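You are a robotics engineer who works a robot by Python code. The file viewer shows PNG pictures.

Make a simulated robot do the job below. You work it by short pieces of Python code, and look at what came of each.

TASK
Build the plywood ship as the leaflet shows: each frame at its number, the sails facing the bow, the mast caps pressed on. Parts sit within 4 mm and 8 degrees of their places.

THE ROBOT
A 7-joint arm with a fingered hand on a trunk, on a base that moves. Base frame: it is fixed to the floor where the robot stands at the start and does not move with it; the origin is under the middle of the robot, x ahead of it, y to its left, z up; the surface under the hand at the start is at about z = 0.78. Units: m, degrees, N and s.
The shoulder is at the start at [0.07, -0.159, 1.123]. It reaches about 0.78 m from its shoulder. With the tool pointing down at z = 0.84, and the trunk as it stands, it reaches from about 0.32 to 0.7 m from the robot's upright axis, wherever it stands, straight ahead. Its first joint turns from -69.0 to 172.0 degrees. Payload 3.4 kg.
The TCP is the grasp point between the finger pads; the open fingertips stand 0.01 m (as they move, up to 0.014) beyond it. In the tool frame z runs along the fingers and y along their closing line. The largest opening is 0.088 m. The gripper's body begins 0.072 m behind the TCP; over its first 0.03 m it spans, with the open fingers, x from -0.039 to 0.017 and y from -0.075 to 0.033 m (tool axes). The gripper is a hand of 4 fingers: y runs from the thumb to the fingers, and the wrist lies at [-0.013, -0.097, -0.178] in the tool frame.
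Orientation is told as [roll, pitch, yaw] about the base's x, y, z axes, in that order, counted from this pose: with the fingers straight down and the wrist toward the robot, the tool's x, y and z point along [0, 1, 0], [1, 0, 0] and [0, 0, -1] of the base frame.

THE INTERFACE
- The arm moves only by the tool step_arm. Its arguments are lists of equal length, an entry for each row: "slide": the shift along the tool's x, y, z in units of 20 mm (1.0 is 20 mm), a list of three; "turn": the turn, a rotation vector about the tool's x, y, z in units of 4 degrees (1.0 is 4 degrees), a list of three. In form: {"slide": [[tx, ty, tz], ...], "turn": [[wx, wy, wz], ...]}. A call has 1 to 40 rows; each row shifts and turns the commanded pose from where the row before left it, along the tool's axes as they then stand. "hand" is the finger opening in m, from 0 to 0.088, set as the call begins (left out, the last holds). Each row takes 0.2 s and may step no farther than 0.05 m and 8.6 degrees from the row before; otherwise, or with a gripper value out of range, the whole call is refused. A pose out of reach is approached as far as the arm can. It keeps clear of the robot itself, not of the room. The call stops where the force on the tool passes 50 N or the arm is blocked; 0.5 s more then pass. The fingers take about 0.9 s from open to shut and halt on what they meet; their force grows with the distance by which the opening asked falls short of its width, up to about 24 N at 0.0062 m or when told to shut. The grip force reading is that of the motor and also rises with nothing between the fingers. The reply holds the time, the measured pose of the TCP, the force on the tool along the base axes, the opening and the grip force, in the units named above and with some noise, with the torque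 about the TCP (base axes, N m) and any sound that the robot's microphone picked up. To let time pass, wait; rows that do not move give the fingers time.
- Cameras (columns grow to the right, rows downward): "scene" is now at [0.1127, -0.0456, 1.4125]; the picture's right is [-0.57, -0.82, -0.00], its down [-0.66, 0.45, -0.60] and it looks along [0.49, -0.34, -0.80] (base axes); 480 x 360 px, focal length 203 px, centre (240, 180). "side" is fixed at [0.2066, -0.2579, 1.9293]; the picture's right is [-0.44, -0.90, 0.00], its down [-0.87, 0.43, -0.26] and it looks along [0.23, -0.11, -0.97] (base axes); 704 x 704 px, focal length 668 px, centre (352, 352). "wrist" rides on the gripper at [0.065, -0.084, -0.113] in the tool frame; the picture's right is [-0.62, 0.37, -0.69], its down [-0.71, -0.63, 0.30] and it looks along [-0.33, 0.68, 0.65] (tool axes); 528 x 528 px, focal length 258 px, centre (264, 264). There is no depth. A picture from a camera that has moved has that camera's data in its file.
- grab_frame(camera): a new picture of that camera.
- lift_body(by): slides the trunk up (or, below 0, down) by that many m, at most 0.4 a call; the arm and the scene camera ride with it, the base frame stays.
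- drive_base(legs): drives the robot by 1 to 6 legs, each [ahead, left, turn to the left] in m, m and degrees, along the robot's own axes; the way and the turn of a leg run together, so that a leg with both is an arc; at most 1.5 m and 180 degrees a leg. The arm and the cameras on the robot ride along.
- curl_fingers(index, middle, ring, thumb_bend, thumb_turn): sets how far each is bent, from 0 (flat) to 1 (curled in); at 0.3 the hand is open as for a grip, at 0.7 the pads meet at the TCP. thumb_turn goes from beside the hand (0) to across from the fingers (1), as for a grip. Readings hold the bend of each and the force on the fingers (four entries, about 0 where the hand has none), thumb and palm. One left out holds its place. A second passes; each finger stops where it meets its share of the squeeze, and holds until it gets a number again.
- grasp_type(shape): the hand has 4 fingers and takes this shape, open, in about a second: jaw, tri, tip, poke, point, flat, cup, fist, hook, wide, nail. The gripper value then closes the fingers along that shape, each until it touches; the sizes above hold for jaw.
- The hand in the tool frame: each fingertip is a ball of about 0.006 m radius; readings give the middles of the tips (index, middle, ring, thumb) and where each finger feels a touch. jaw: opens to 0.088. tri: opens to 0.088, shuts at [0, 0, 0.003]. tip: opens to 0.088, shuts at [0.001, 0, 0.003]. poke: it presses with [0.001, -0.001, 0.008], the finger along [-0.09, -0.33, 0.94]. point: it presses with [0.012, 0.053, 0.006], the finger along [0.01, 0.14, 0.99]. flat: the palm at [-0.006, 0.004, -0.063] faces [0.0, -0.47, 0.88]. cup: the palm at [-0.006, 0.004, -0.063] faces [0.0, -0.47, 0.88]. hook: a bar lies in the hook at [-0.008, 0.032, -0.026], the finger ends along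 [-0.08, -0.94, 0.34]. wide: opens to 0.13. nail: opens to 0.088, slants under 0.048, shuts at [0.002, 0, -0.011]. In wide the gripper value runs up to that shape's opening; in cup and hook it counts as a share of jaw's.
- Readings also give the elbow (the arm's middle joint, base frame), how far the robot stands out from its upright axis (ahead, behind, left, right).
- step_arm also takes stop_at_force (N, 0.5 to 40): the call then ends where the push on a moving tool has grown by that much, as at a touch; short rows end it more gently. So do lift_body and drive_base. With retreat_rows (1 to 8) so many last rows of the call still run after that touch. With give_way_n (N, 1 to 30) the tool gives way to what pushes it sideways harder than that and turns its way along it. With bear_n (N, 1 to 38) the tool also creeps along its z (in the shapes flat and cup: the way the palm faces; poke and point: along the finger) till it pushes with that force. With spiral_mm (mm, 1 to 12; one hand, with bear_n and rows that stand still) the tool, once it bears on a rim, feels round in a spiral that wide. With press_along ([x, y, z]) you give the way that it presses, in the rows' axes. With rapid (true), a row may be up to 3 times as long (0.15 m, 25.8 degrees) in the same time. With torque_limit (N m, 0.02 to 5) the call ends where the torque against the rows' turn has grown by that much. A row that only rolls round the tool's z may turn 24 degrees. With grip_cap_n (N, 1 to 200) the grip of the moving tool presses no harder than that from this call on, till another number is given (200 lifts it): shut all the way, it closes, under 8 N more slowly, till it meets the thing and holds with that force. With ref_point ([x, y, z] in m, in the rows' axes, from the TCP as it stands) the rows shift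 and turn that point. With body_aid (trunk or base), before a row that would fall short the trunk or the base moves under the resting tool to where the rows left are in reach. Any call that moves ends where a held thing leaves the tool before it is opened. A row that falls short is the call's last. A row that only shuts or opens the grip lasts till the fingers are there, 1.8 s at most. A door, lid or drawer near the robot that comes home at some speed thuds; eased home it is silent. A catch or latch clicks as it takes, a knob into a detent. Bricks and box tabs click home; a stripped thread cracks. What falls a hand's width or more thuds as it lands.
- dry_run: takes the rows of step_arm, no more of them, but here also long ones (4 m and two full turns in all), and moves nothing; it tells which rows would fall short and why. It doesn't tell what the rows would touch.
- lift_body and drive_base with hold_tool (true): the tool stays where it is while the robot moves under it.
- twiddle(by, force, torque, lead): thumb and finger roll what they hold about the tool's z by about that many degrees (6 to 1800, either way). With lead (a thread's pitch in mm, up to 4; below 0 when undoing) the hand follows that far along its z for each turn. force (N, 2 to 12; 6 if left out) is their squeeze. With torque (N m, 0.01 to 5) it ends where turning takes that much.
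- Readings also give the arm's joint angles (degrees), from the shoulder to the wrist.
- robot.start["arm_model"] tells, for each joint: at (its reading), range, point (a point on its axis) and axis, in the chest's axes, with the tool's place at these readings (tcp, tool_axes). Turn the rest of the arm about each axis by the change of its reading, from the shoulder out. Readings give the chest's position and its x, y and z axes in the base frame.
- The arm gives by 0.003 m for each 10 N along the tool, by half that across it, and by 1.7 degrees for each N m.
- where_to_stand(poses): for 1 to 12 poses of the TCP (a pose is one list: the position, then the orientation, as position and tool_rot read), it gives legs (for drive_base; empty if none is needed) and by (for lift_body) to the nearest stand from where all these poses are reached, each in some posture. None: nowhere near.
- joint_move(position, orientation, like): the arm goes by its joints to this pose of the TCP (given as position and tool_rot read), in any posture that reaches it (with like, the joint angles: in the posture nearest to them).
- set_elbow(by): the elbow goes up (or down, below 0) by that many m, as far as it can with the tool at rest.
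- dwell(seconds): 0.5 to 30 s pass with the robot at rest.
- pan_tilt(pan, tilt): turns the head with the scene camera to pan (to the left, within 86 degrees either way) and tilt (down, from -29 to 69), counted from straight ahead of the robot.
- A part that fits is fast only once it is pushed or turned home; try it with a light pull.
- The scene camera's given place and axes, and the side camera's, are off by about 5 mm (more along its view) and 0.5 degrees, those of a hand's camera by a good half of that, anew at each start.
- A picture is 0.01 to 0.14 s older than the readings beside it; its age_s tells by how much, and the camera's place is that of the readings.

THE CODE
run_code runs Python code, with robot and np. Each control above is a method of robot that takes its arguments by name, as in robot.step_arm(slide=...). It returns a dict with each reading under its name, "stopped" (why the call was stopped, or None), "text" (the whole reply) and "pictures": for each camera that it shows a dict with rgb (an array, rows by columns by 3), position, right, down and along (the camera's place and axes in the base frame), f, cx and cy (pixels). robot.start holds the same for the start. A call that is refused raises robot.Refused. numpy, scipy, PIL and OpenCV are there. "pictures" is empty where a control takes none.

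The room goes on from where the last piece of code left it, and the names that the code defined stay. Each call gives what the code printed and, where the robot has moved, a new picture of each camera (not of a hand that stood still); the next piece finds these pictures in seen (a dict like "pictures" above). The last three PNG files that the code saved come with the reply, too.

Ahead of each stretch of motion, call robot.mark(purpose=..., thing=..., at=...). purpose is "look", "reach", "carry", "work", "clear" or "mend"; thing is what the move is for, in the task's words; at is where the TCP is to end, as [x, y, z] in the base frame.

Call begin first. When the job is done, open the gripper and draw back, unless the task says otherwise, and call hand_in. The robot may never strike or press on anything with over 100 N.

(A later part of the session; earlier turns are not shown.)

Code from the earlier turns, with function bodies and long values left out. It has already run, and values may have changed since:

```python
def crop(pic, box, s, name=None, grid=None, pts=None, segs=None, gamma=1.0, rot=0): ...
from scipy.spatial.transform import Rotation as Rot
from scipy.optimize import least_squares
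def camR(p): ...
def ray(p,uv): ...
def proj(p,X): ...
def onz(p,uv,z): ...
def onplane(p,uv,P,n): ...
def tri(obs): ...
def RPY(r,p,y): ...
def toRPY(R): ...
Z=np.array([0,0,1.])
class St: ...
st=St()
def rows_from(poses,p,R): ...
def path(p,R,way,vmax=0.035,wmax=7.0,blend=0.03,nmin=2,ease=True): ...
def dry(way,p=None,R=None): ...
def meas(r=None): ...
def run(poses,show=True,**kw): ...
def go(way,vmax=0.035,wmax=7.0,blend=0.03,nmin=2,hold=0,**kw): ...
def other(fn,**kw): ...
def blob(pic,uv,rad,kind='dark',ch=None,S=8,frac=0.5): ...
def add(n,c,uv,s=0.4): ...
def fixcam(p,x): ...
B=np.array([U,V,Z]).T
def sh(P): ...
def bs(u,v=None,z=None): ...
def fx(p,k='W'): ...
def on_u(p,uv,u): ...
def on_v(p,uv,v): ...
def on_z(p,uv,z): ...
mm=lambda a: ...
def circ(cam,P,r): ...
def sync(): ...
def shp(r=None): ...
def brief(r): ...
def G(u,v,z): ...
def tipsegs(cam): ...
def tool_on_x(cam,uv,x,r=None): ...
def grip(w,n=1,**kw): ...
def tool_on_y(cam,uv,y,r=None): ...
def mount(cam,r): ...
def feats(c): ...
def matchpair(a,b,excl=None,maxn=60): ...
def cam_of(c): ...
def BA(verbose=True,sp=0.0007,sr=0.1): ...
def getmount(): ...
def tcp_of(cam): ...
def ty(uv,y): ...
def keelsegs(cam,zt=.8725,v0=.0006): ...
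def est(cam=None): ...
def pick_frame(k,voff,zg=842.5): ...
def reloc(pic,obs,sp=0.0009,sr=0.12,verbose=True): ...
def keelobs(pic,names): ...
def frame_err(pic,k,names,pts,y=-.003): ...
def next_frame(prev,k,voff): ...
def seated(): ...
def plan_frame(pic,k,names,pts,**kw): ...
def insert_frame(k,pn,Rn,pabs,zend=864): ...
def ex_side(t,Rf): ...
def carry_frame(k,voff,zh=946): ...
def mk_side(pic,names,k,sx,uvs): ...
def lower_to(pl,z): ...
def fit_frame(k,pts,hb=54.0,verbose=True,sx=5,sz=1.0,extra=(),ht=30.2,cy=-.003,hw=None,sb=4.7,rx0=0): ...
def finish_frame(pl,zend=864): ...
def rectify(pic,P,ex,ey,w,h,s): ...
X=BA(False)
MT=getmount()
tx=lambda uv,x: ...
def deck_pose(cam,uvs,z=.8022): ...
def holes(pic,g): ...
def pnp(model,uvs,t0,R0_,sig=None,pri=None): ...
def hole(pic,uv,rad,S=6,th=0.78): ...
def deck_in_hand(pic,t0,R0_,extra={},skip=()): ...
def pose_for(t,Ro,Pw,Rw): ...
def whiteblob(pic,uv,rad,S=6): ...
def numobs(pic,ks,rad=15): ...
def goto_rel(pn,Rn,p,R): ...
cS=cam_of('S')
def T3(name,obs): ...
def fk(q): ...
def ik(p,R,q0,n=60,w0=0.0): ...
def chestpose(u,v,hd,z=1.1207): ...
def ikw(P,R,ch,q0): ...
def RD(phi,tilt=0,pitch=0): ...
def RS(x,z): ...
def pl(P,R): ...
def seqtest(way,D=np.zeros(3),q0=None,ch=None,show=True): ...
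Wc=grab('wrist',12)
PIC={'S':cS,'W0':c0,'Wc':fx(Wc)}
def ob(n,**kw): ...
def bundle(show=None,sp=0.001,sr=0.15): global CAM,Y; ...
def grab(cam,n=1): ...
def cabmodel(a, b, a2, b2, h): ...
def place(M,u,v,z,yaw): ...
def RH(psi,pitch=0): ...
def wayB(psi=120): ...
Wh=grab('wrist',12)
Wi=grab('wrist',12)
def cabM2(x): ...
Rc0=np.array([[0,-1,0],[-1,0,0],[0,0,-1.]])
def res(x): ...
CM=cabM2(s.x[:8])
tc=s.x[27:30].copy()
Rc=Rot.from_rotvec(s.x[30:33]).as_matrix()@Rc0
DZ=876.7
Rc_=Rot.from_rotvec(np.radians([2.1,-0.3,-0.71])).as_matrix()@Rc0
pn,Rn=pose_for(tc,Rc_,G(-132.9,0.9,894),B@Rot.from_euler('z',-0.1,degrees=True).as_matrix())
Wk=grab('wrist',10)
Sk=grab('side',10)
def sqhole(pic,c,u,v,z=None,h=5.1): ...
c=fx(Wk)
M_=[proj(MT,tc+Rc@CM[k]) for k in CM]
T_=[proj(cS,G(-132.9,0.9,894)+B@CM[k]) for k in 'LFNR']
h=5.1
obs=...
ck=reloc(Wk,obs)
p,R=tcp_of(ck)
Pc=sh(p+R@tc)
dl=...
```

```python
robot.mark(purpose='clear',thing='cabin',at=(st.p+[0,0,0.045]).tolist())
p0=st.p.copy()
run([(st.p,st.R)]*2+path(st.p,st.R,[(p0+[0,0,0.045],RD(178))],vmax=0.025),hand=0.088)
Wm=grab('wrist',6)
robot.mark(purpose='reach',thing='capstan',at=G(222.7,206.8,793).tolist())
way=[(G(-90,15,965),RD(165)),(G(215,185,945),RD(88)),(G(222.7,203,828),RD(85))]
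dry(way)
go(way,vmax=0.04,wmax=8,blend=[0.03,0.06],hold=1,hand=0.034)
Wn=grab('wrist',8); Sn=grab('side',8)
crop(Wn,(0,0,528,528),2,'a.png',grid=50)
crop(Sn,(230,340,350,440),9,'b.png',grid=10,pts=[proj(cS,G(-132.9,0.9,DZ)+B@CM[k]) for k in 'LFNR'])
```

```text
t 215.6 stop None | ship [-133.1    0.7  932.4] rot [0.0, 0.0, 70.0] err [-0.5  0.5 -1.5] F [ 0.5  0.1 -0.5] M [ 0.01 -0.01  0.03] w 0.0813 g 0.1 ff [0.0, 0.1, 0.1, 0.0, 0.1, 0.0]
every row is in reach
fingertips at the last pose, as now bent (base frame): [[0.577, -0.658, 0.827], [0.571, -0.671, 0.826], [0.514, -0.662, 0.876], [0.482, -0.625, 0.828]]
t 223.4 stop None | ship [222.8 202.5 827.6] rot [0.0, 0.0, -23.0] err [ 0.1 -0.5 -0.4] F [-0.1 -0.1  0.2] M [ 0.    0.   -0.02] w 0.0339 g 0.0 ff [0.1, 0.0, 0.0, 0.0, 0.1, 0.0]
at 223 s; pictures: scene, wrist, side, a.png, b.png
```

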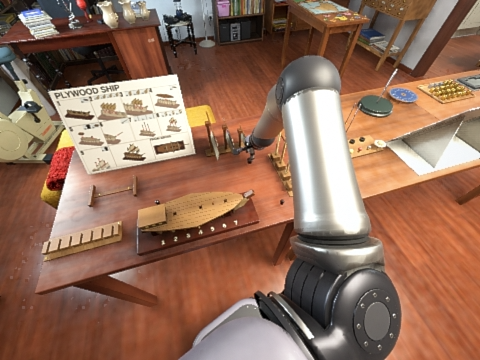

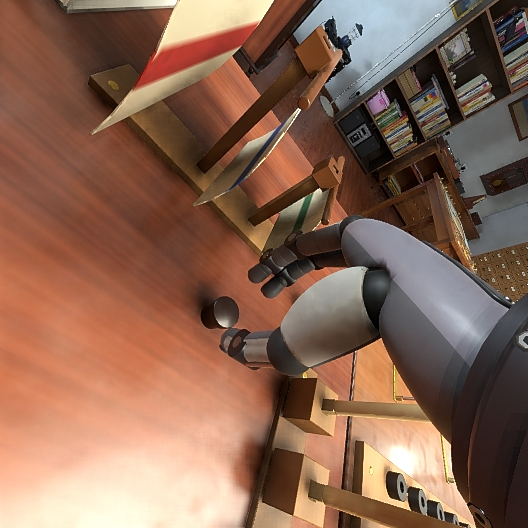

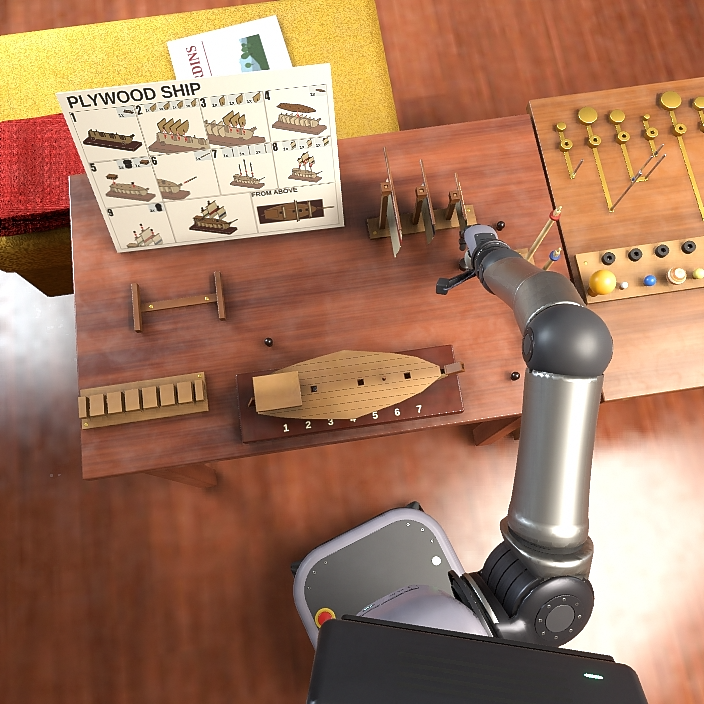

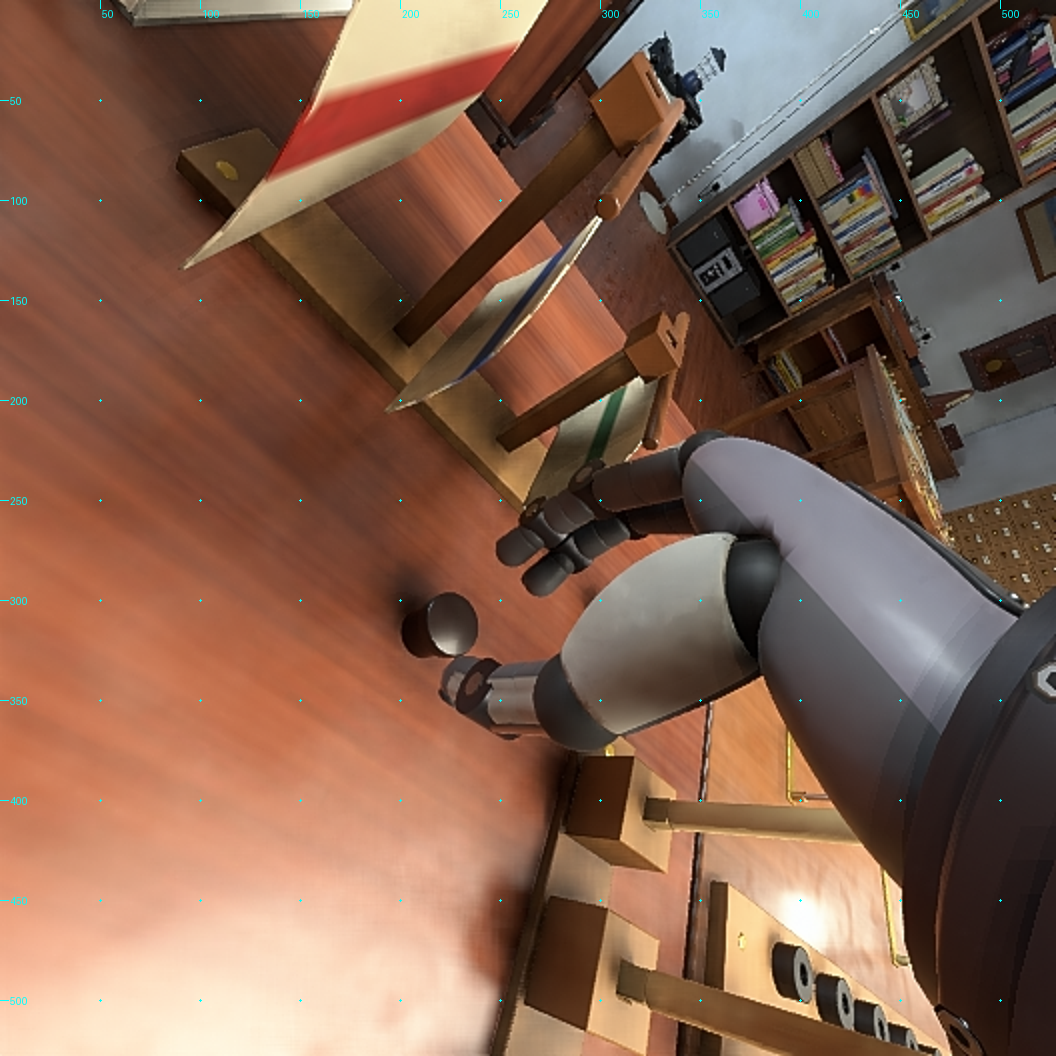

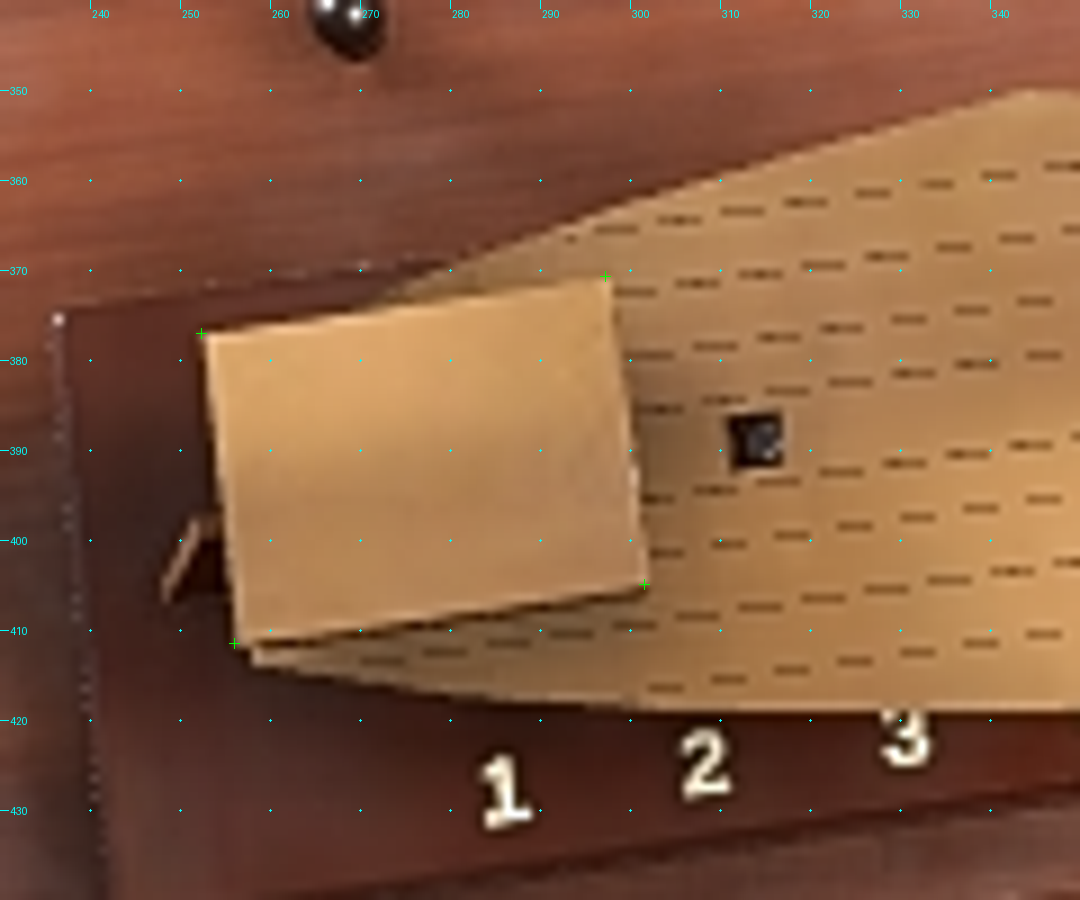

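```python
def ring(c,P,ax,r,n=48):
    ax=np.array(ax,float); ax/=np.linalg.norm(ax); a=np.cross(ax,[.3,.5,.81]); a/=np.linalg.norm(a); b=np.cross(ax,a); t=np.linspace(0,2*np.pi,n+1)
    return proj(c,P+r*(np.cos(t)[:,None]*a+np.sin(t)[:,None]*b))
c=fx(Wn)
crop(Wn,(190,285,250,345),16,'a.png',grid=10,gamma=0.5,segs=[ring(c,G(222.7,206.8,799.5),Z,.010),ring(c,G(222.7,206.8,781.7),Z,.009)])
crop(Wn,(275,15,365,235),5,'b.png',grid=10,gamma=0.7)
crop(Wn,(255,365,375,528),7,'c.png',grid=10,gamma=0.7)
```

```text
at 223 s; pictures: a.png, b.png, c.png
```

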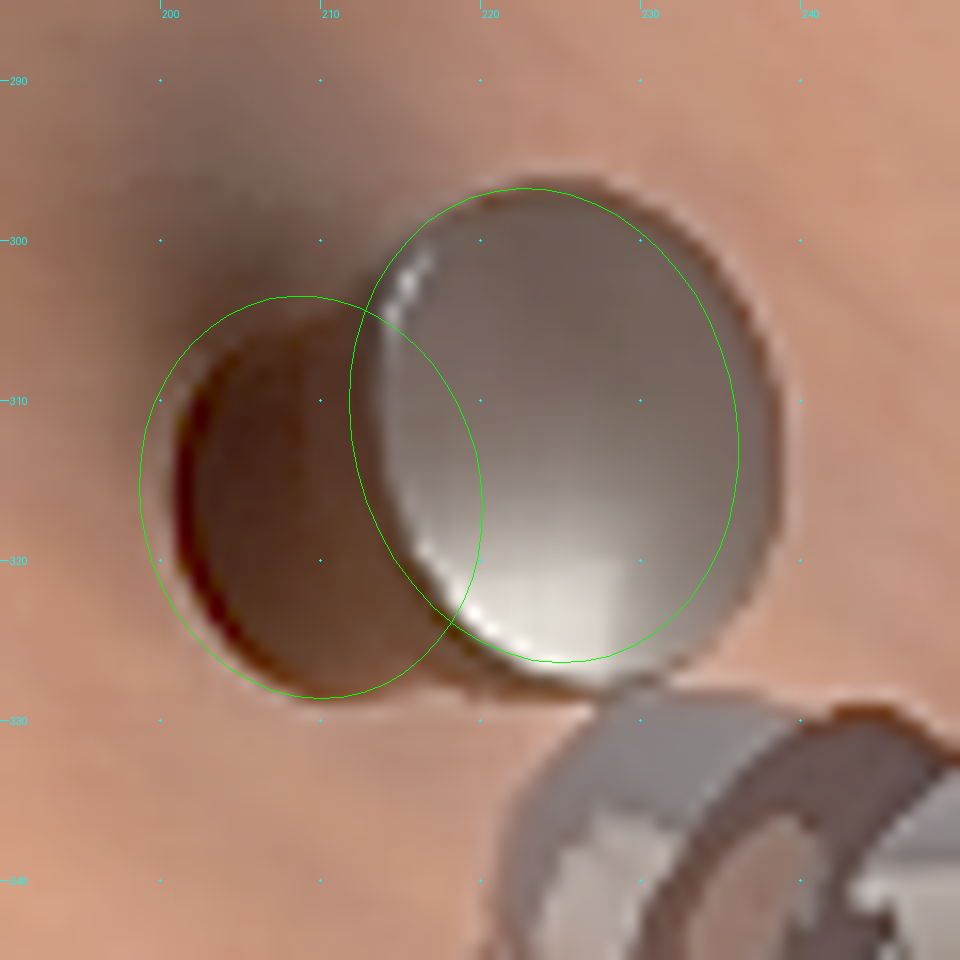

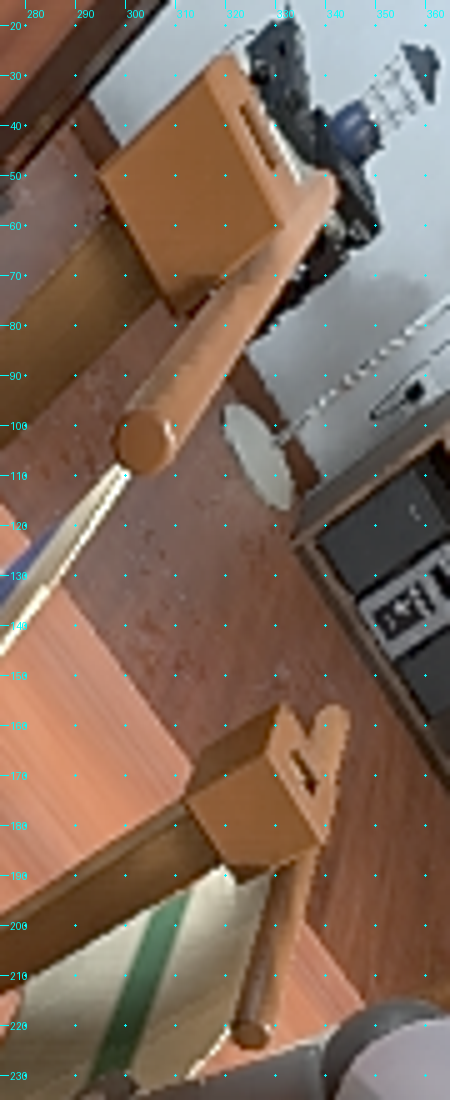

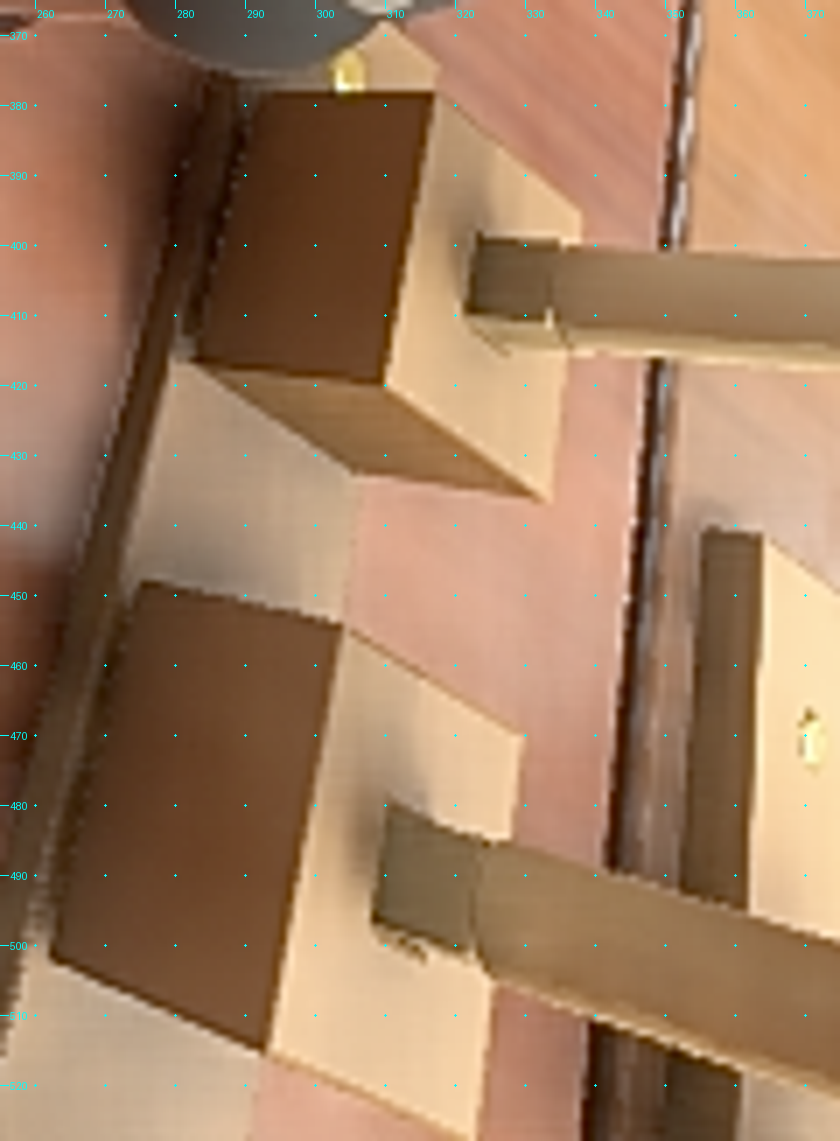

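```python
PIC['Wn']=fx(Wn); PIC['Wh']=fx(Wh)
ob('capstan',Wn=(226.4,311.7),Wh=(111.2,510.4)); ob('sockB',Wn=(326.4,42),Wh=(146,355)); ob('sockG',Wn=(335.5,169.3),Wh=(192.8,388)); ob('screwL',Wn=(113.2,85))
ob('cap2',Wh=(207.5,444.3))
bundle(show=['capstan','sockB','sockG','sockR','screwL','cap2'])
p,R=tcp_of(CAM['Wn']); q=R.T@(Y['capstan']-p); print('tcp',mm(sh(p)),'capstan top in tool',mm(q))
crop(Wh,(20,265,120,335),10,'a.png',grid=10,gamma=0.8); crop(Wh,(115,325,225,470),8,'b.png',grid=10,gamma=0.8)
```

```text
Wc [-1.1 -0.3  0.8] [ 0.21 -0.06 -0.05]
Wd [-0.4 -0.  -0.1] [-0.   -0.02 -0.01]
Wn [-0.8  0.1 -0. ] [ 0.04 -0.04 -0.03]
Wh [-1.4  0.9  0.8] [ 0.08  0.09 -0.02]
capstan [223.2 207.5 799.7] {'S': [0.0, -0.5], 'W0': [-0.2, 0.1], 'Wc': [0.2, -0.0], 'Wn': [0.0, 0.1], 'Wh': [-0.2, -0.1]}
cap2 [302.3 274.5 795.1] {'S': [-0.6, 0.0], 'W0': [-0.0, 0.2], 'Wc': [-0.1, 0.1], 'Wd': [-0.1, 0.0], 'Wh': [0.7, -0.0]}
screwL [ 70.7 294.7 789.2] {'S': [-0.2, 0.2], 'W0': [0.0, 0.4], 'Wc': [0.0, -0.1], 'Wn': [0.0, -0.0]}
sockR [ 86.5 304.8 940.5] {'S': [0.1, -0.0], 'W0': [-0.0, 0.0], 'Wc': [-0.0, -0.0]}
sockB [148.5 305.  910.7] {'S': [0.3, -0.3], 'W0': [0.0, -0.0], 'Wc': [0.0, 0.1], 'Wn': [0.0, 0.0], 'Wh': [-0.2, -0.1]}
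sockG [210.6 305.4 877.3] {'S': [0.1, 0.3], 'W0': [0.3, 0.1], 'Wn': [-0.2, -0.1], 'Wh': [0.1, 0.0]}
tcp [222.  203.2 827.4] capstan top in tool [-0.8  4.4 27.8]
at 223 s; pictures: a.png, b.png
```

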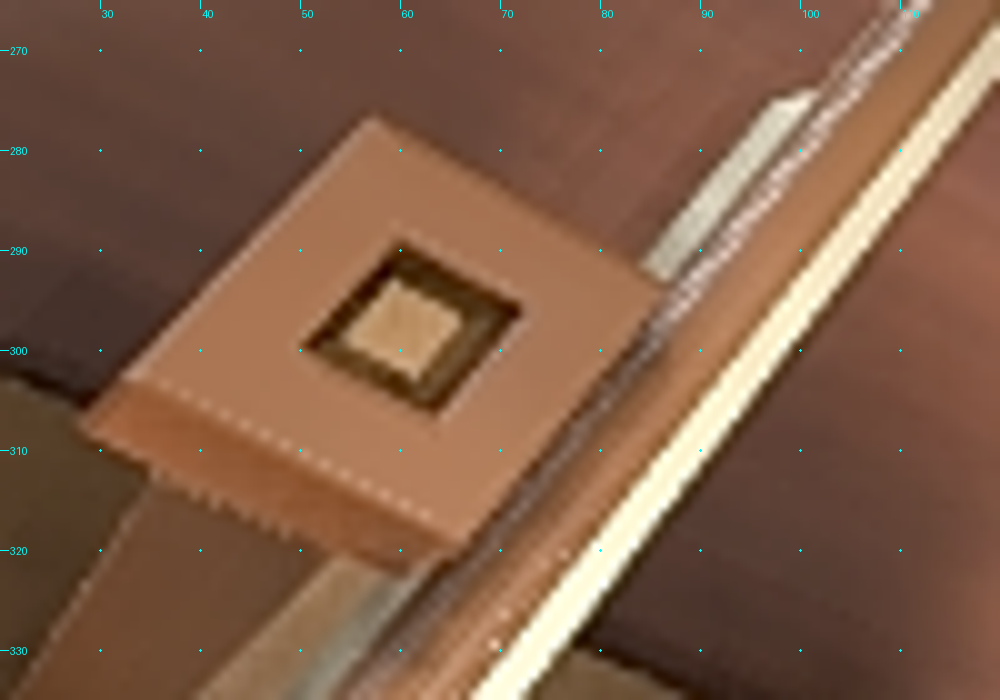

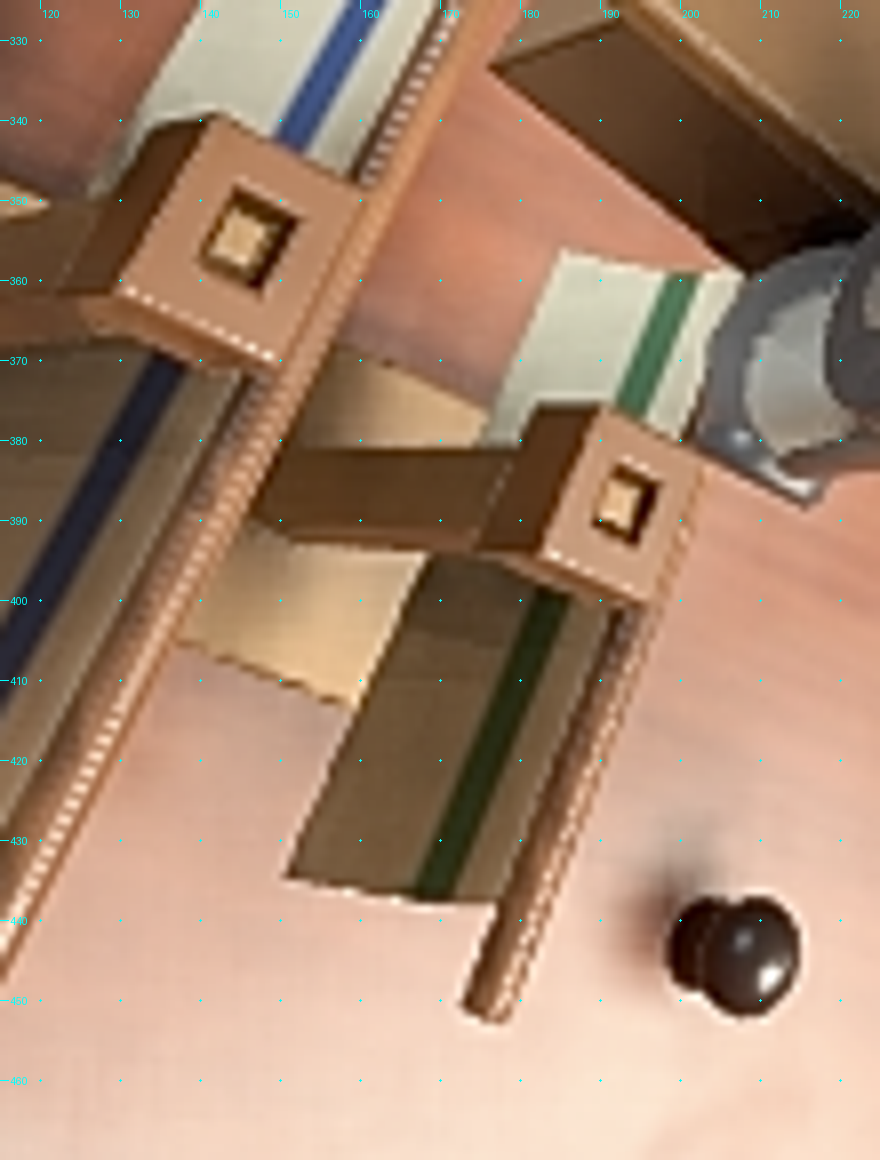

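```python
dq=np.array([q[0]-0.0003,q[1]-0.0008,0])
go([(st.p+st.R@(dq+[0,0,0.012]),st.R),(st.p+st.R@(dq+[0,0,0.0333]),st.R)],vmax=0.018,blend=0.005)
r=grip(0.0,n=1,grip_cap_n=9)
print(r['fingertips'])
Wo=grab('wrist',8)
crop(Wo,(200,255,310,365),9,'a.png',grid=10,gamma=0.6)
```

```text
t 224.6 stop None | ship [224.3 205.8 795.3] rot [-0.1, 0.0, -23.0] err [ 0.2 -0.6  0.6] F [-1.1 -0.6 -0.2] M [ 0.01 -0.01 -0.01] w 0.0339 g 0.0 ff [0.0, 0.0, 0.0, 0.0, 0.0, 0.1]
t 226.1 stop None | ship [224.2 205.9 795.4] rot [-0.1, 0.0, -23.0] err [ 0.1 -0.6  0.7] F [-0.2  0.  -0.1] M [ 0.   -0.01  0.04] w 0.0129 g 6.3 ff [3.6, 1.6, 0.0, 0.1, 5.4, 0.0]
    {'mean force': [-0.02, -0.28, 0.15], 'touch': [[0.0059, 0.0077, 0.002], [-0.0045, 0.0071, 0.0026], None, [0.0006, -0.0098, 0.0014]]}
[[0.0069, 0.011, 0.0038], [-0.0077, 0.0107, 0.0025], [-0.0213, -0.0063, -0.0482], [-0.0004, -0.014, 0.0022]]
at 226 s; pictures: scene, wrist, side, a.png
```

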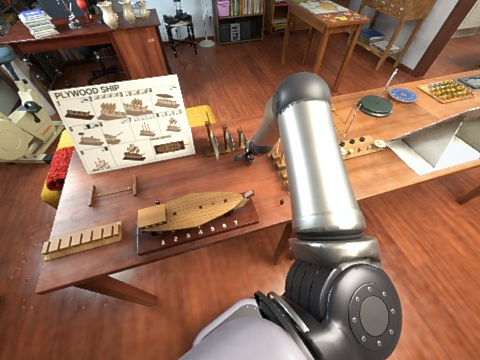

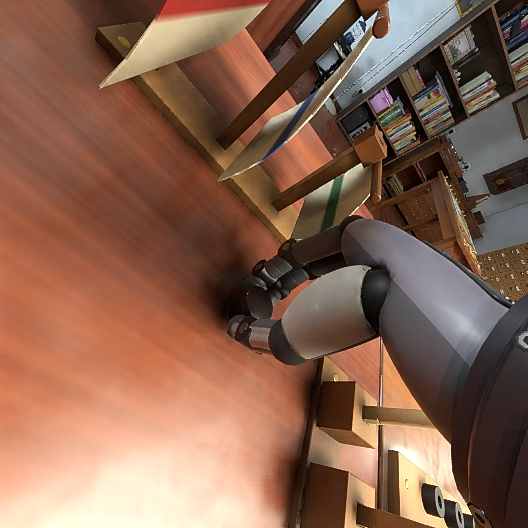

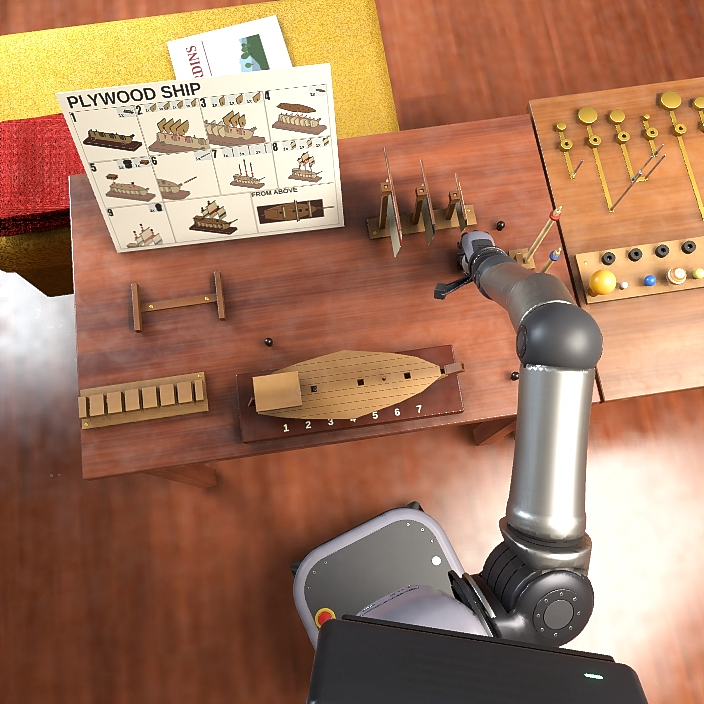

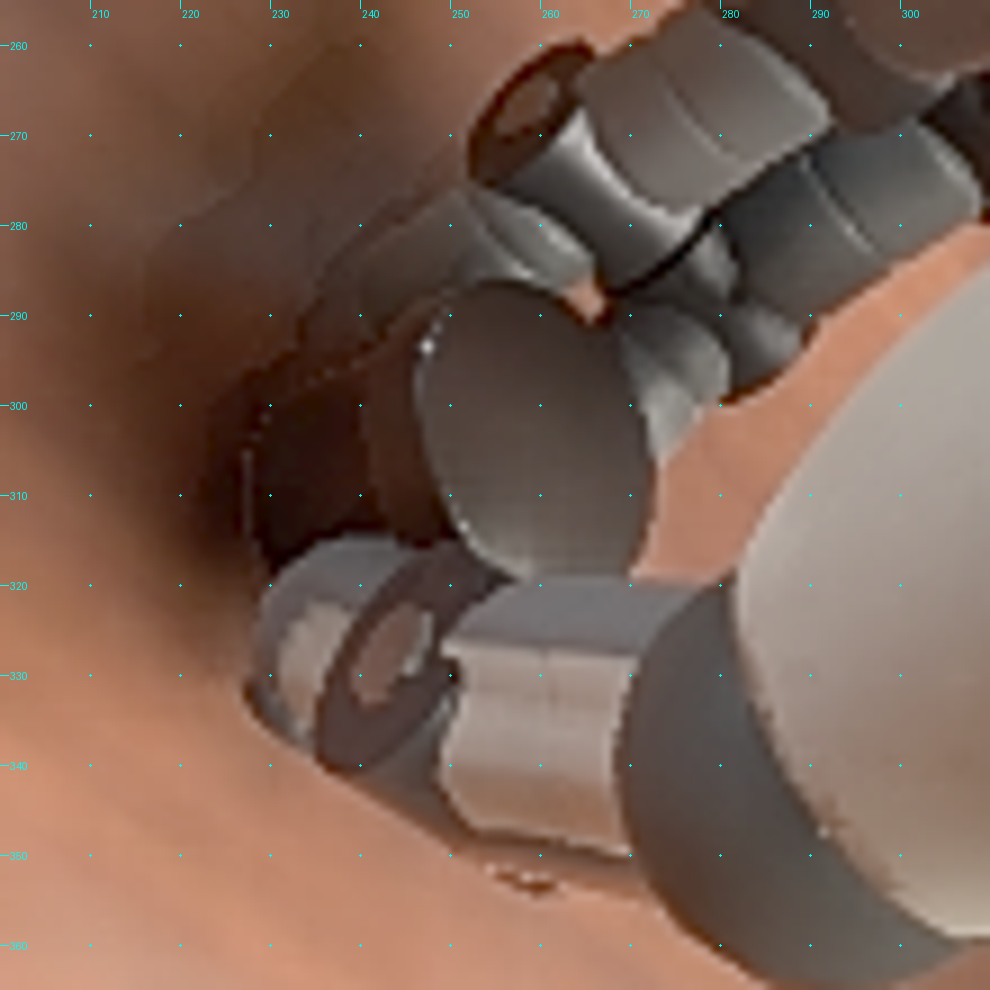

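```python
robot.mark(purpose='carry',thing='capstan',at=G(38,0.6,889).tolist())
p0=st.p.copy()
way=[(p0+[0,0,0.04],st.R),(G(190,160,915),RD(92)),(G(45,8,950),RD(133)),(G(38,0.6,916),RD(135))]
dry(way)
r=go(way,vmax=0.04,wmax=8,blend=[0.03,0.06,0.025],hold=1)
Wp=grab('wrist',12); Sp=grab('side',8)
crop(Wp,(0,0,528,528),2,'a.png',grid=50)
crop(Wp,(195,265,295,365),10,'b.png',grid=10,gamma=0.6)
```

```text
every row is in reach
fingertips at the last pose, as now bent (base frame): [[0.399, -0.395, 0.912], [0.404, -0.408, 0.913], [0.396, -0.428, 0.964], [0.38, -0.413, 0.914]]
t 229.1 stop None | ship [ 38.1   1.1 915. ] rot [-0.4, 0.0, 26.8] err [ 0.1  0.5 -1. ] F [-0.2  0.2  0.4] M [-0.03 -0.01  0.  ] w 0.0119 g 6.4 ff [4.1, 1.8, 0.0, 0.1, 5.2, 0.1]
    {'touch': [[0.008, 0.0084, 0.0019], [-0.0036, 0.0075, 0.0022], None, [0.0012, -0.01, 0.0012]]}
at 229 s; pictures: scene, wrist, side, a.png, b.png
```

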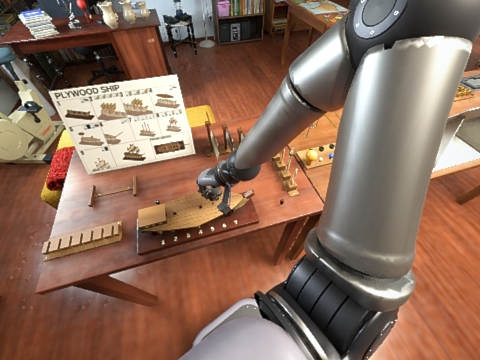

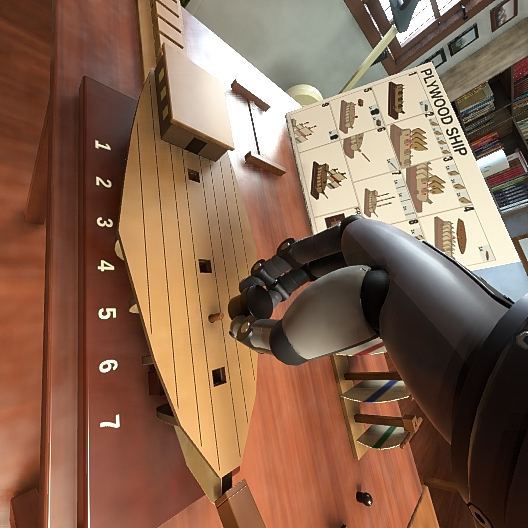

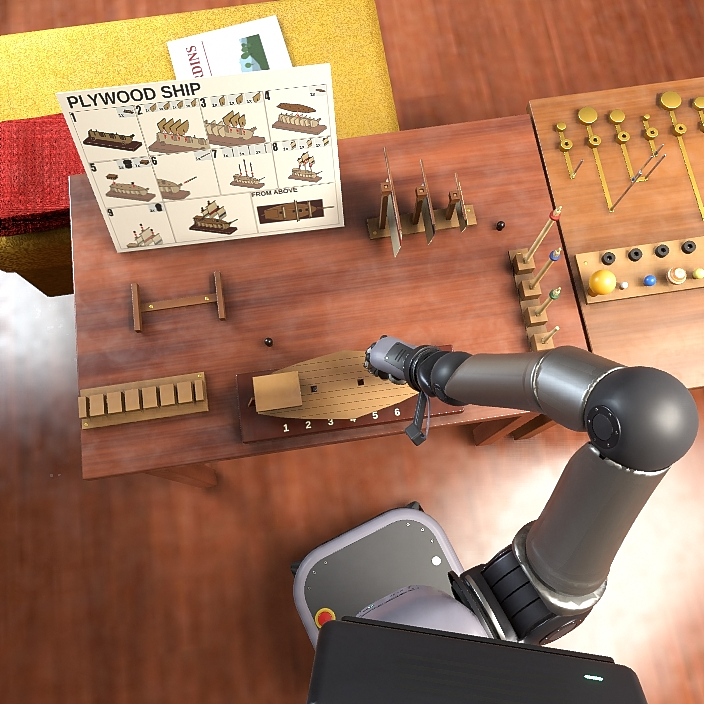

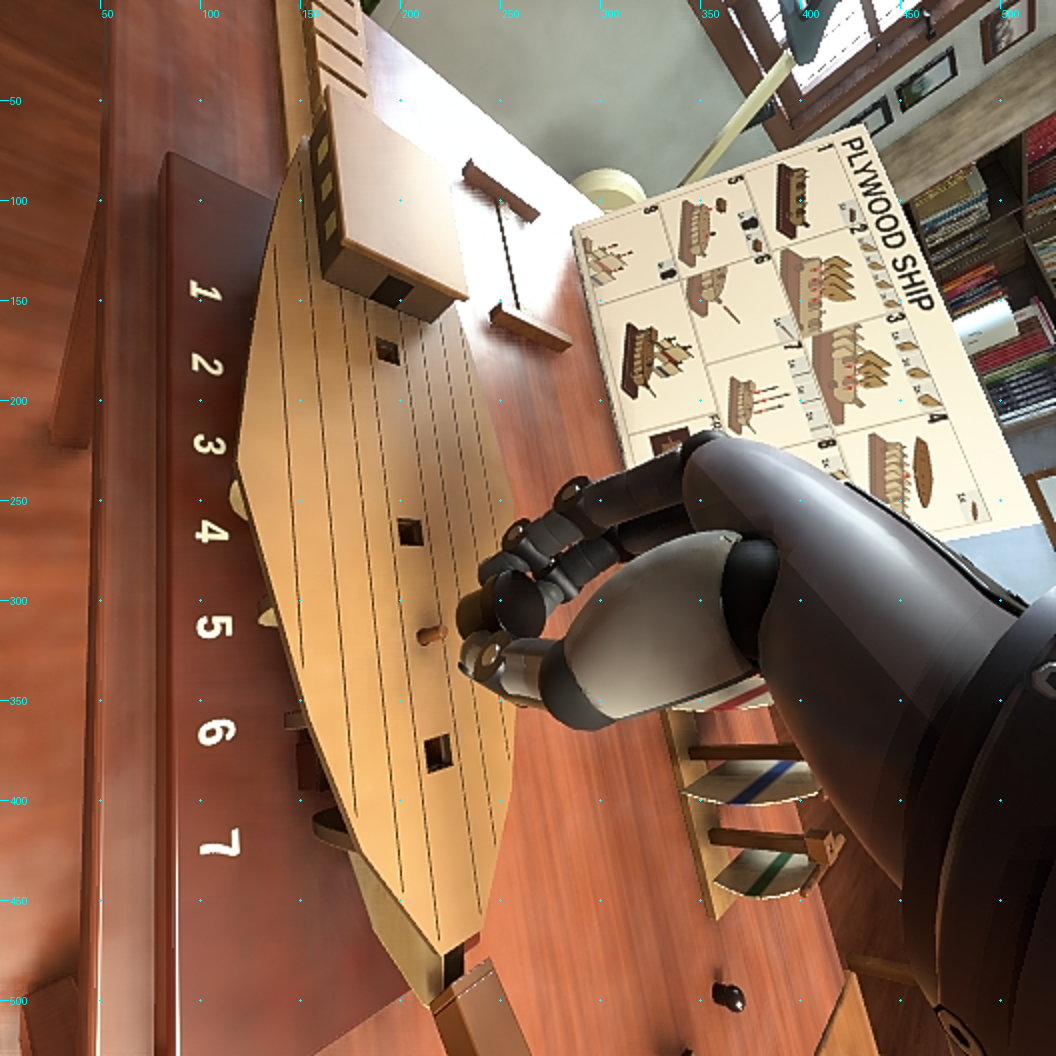

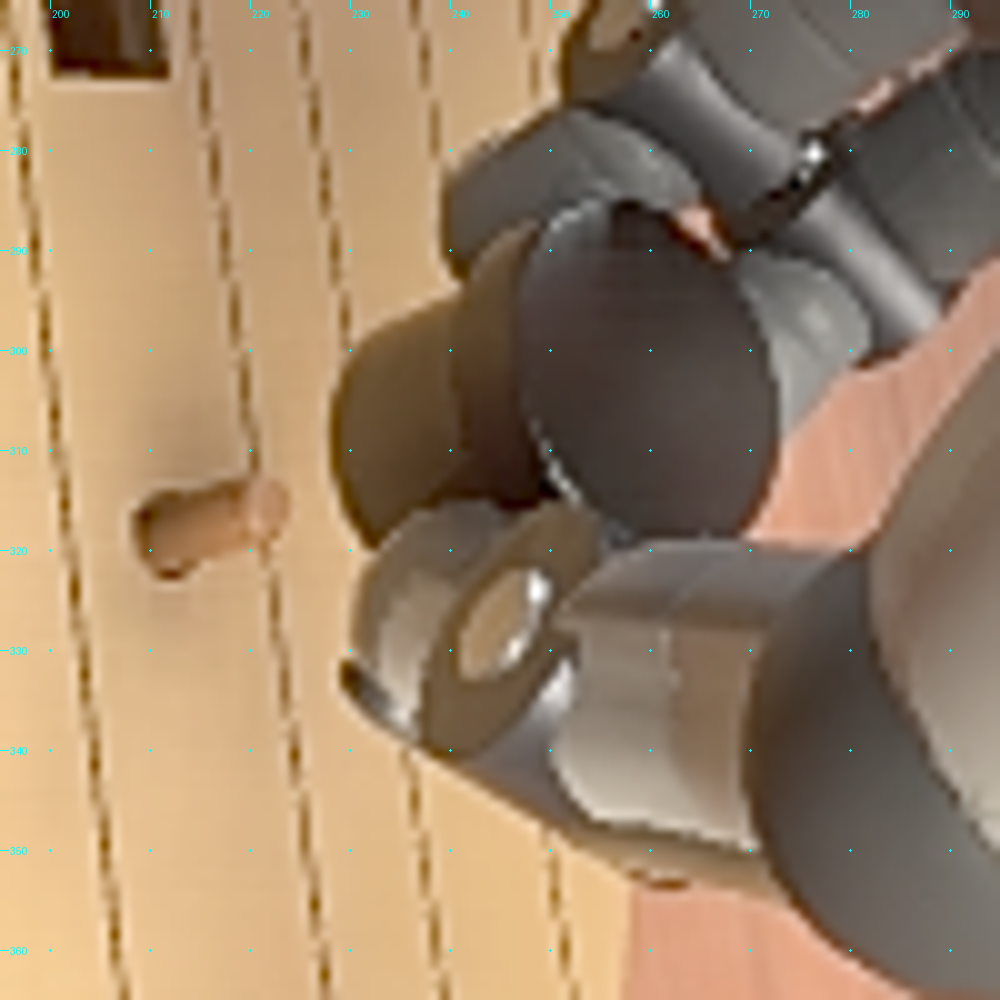

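```python
def dpoly(pl,pts):
    "signed distance of points to a closed polyline (positive outside)"
    pts=np.array(pts,float); a=pl[:-1]; d=pl[1:]-a; out=[]; ctr=a.mean(0)
    for q in pts:
        t=np.clip(((q-a)*d).sum(1)/(d*d).sum(1),0,1); n=a+t[:,None]*d; e=np.linalg.norm(q-n,axis=1); i=e.argmin()
        out.append(e[i]*np.sign((q-n[i])@(n[i]-ctr)))
    return np.array(out)
nT=[(213.7,310),(215.5,301.5),(224.5,295.9),(231,297.6),(236.6,304),(239,312),(237.2,321),(233,326),(228,327.7),(221,325),(216.5,319.5)]
nB=[(200.7,316),(201.6,310),(203.3,323.6),(207,327.6),(211,328.8)]
pT=[(246.8,300),(248.8,289.5),(257,285),(264,288),(270.3,296.5),(273,306),(271.5,315.5),(252.5,315.5),(248.3,308)]
pB=[(227.9,308),(228.8,303),(232,298.6),(229.3,315),(232,319.5)]
cn_=CAM['Wn']
def res(x):
    rt,rb,H,u,v,a,b,c_,tx_,ty_=x; e=[]
    P=G(u,v,781.7); e+=[dpoly(ring(cn_,P+Z*H/1000,Z,rt/1000,120),nT)/.35,dpoly(ring(cn_,P,Z,rb/1000,120),nB)/.35]
    t=np.array([a,b,c_])/1000; ax=np.array([np.radians(tx_),np.radians(ty_),-1]); ax/=np.linalg.norm(ax)
    e+=[dpoly(ring(MT,t+ax*H/1000,ax,rt/1000,120),pT)/.35,dpoly(ring(MT,t,ax,rb/1000,120),pB)/.35]
    mid=(t+ax*0.0105)*1000
    e+=[[(mid[1]+0.7)/0.5,(mid[0]-0.8)/0.8,tx_/4,ty_/4,(c_-12.7)/0.7]]
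    return np.concatenate(e)
s=least_squares(res,[10,9,18,223,207,0,0,12.5,0,0],loss='soft_l1'); print(s.x.round(2),np.sqrt(np.diag(np.linalg.inv(s.jac.T@s.jac))).round(2),np.abs(s.fun).max())
tk=s.x[5:8]/1000; axk=np.array([np.radians(s.x[8]),np.radians(s.x[9]),-1]); axk/=np.linalg.norm(axk); capdim=s.x[:3]
def darkc(pic,c,P,r=0.009):
    d=(P-c['position'])@c['along']; return blob(pic,proj(c,P),r*c['f']/d,'dark')
crop(Wp,(180,160,240,395),5,'a.png',grid=10,gamma=0.8,rot=90)
c=reloc(Wp,numobs(Wp,[1,2,3,4,5,6,7],rad=14))
for k in('d1','d2','d3'): print(k,proj(c,X[k]).round(1))
print('peg',proj(c,G(38,0.6,889)),proj(c,G(38,0.6,DZ)))
```

```text
[ 10.59   8.77  18.8  222.9  207.47   0.35   0.17   9.91   0.64   3.23] [0.1  0.34 0.57 0.29 0.35 0.47 0.7  1.03 0.84 0.96] 3.983009228185302
reloc shift [-0.2  0.5  0.8] [0.04 0.04 0.02] res [[0.1, -0.1], [0.2, -0.0], [-0.0, -0.1], [-0.1, -0.0], [-0.3, 0.1], [0.1, 0.0], [0.2, 0.0]]
d1 [193.8 175.3]
d2 [205.4 266. ]
d3 [219.4 376.7]
peg [222.5076 315.2901] [211.9762 318.2911]
at 229 s; pictures: a.png
```

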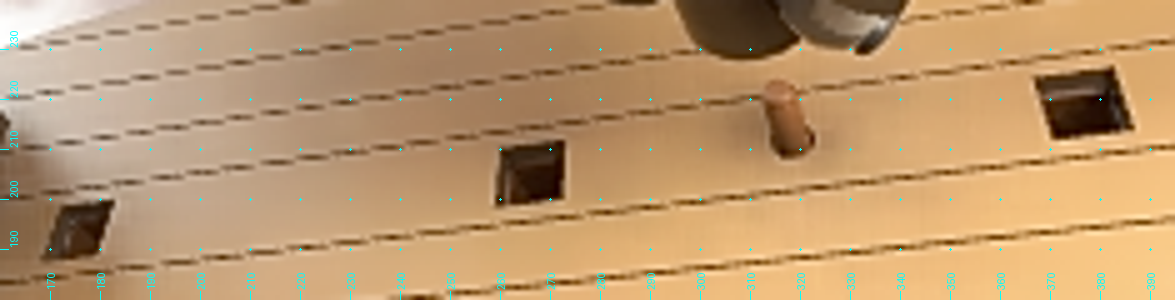

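```python
cp=c
PIC['Wo']=fx(Wo); ob('screwL',Wo=(124.2,41.0))
crop(Wo,(90,15,150,65),10,'b.png',grid=10,gamma=0.7,pts=[proj(fx(Wo),Y['screwL'])])
co=fx(Wo); print('tcp',mm(sh(tcp_of(co)[0])),'top on z',mm(on_z(co,(259.7,302.5),0.7997)),mm(on_z(co,(259.7,302.5),0.803)))
r=st.last; print(r['fingertips'],r['touch'])
segs=[ring(MT,np.array(t),np.array(t)-MT['position'],0.006) for t in np.array(r['fingertips'])[[0,1,3]]]
segs+=[ring(MT,tk,axk,capdim[1]/1000),ring(MT,tk+axk*capdim[2]/1000,axk,capdim[0]/1000)]
crop(Wp,(195,265,295,365),10,'a.png',grid=10,gamma=0.6,segs=segs,pts=[proj(MT,np.array(t)) for t in r['touch'] if t])
crop(Wn,(200,255,300,365),9,'c.png',grid=10,gamma=0.6,segs=[ring(MT,np.array(t),np.array(t)-MT['position'],0.006) for t in np.array(st.log[-4][0]['fingertips'])[[0,1,3]]])
print(st.log[-4][0]['fingertips'],st.log[-4][0]['t'])
```

```text
tcp [225.2 205.9 795.8] top on z [227.5 210.8 799.7] [225.3 208.2 803. ]
[[0.0083, 0.0099, 0.0026], [-0.0088, 0.0091, 0.002], [-0.0214, -0.004, -0.0555], [-0.0015, -0.0143, 0.0022]] [[0.008, 0.0084, 0.0019], [-0.0036, 0.0075, 0.0022], None, [0.0012, -0.01, 0.0012]]
[[0.0074, 0.0233, 0.0022], [-0.007, 0.0233, 0.0028], [-0.0202, -0.0069, -0.0463], [-0.0003, -0.0235, 0.0025]] 223.4
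at 229 s; pictures: b.png, a.png, c.png
```

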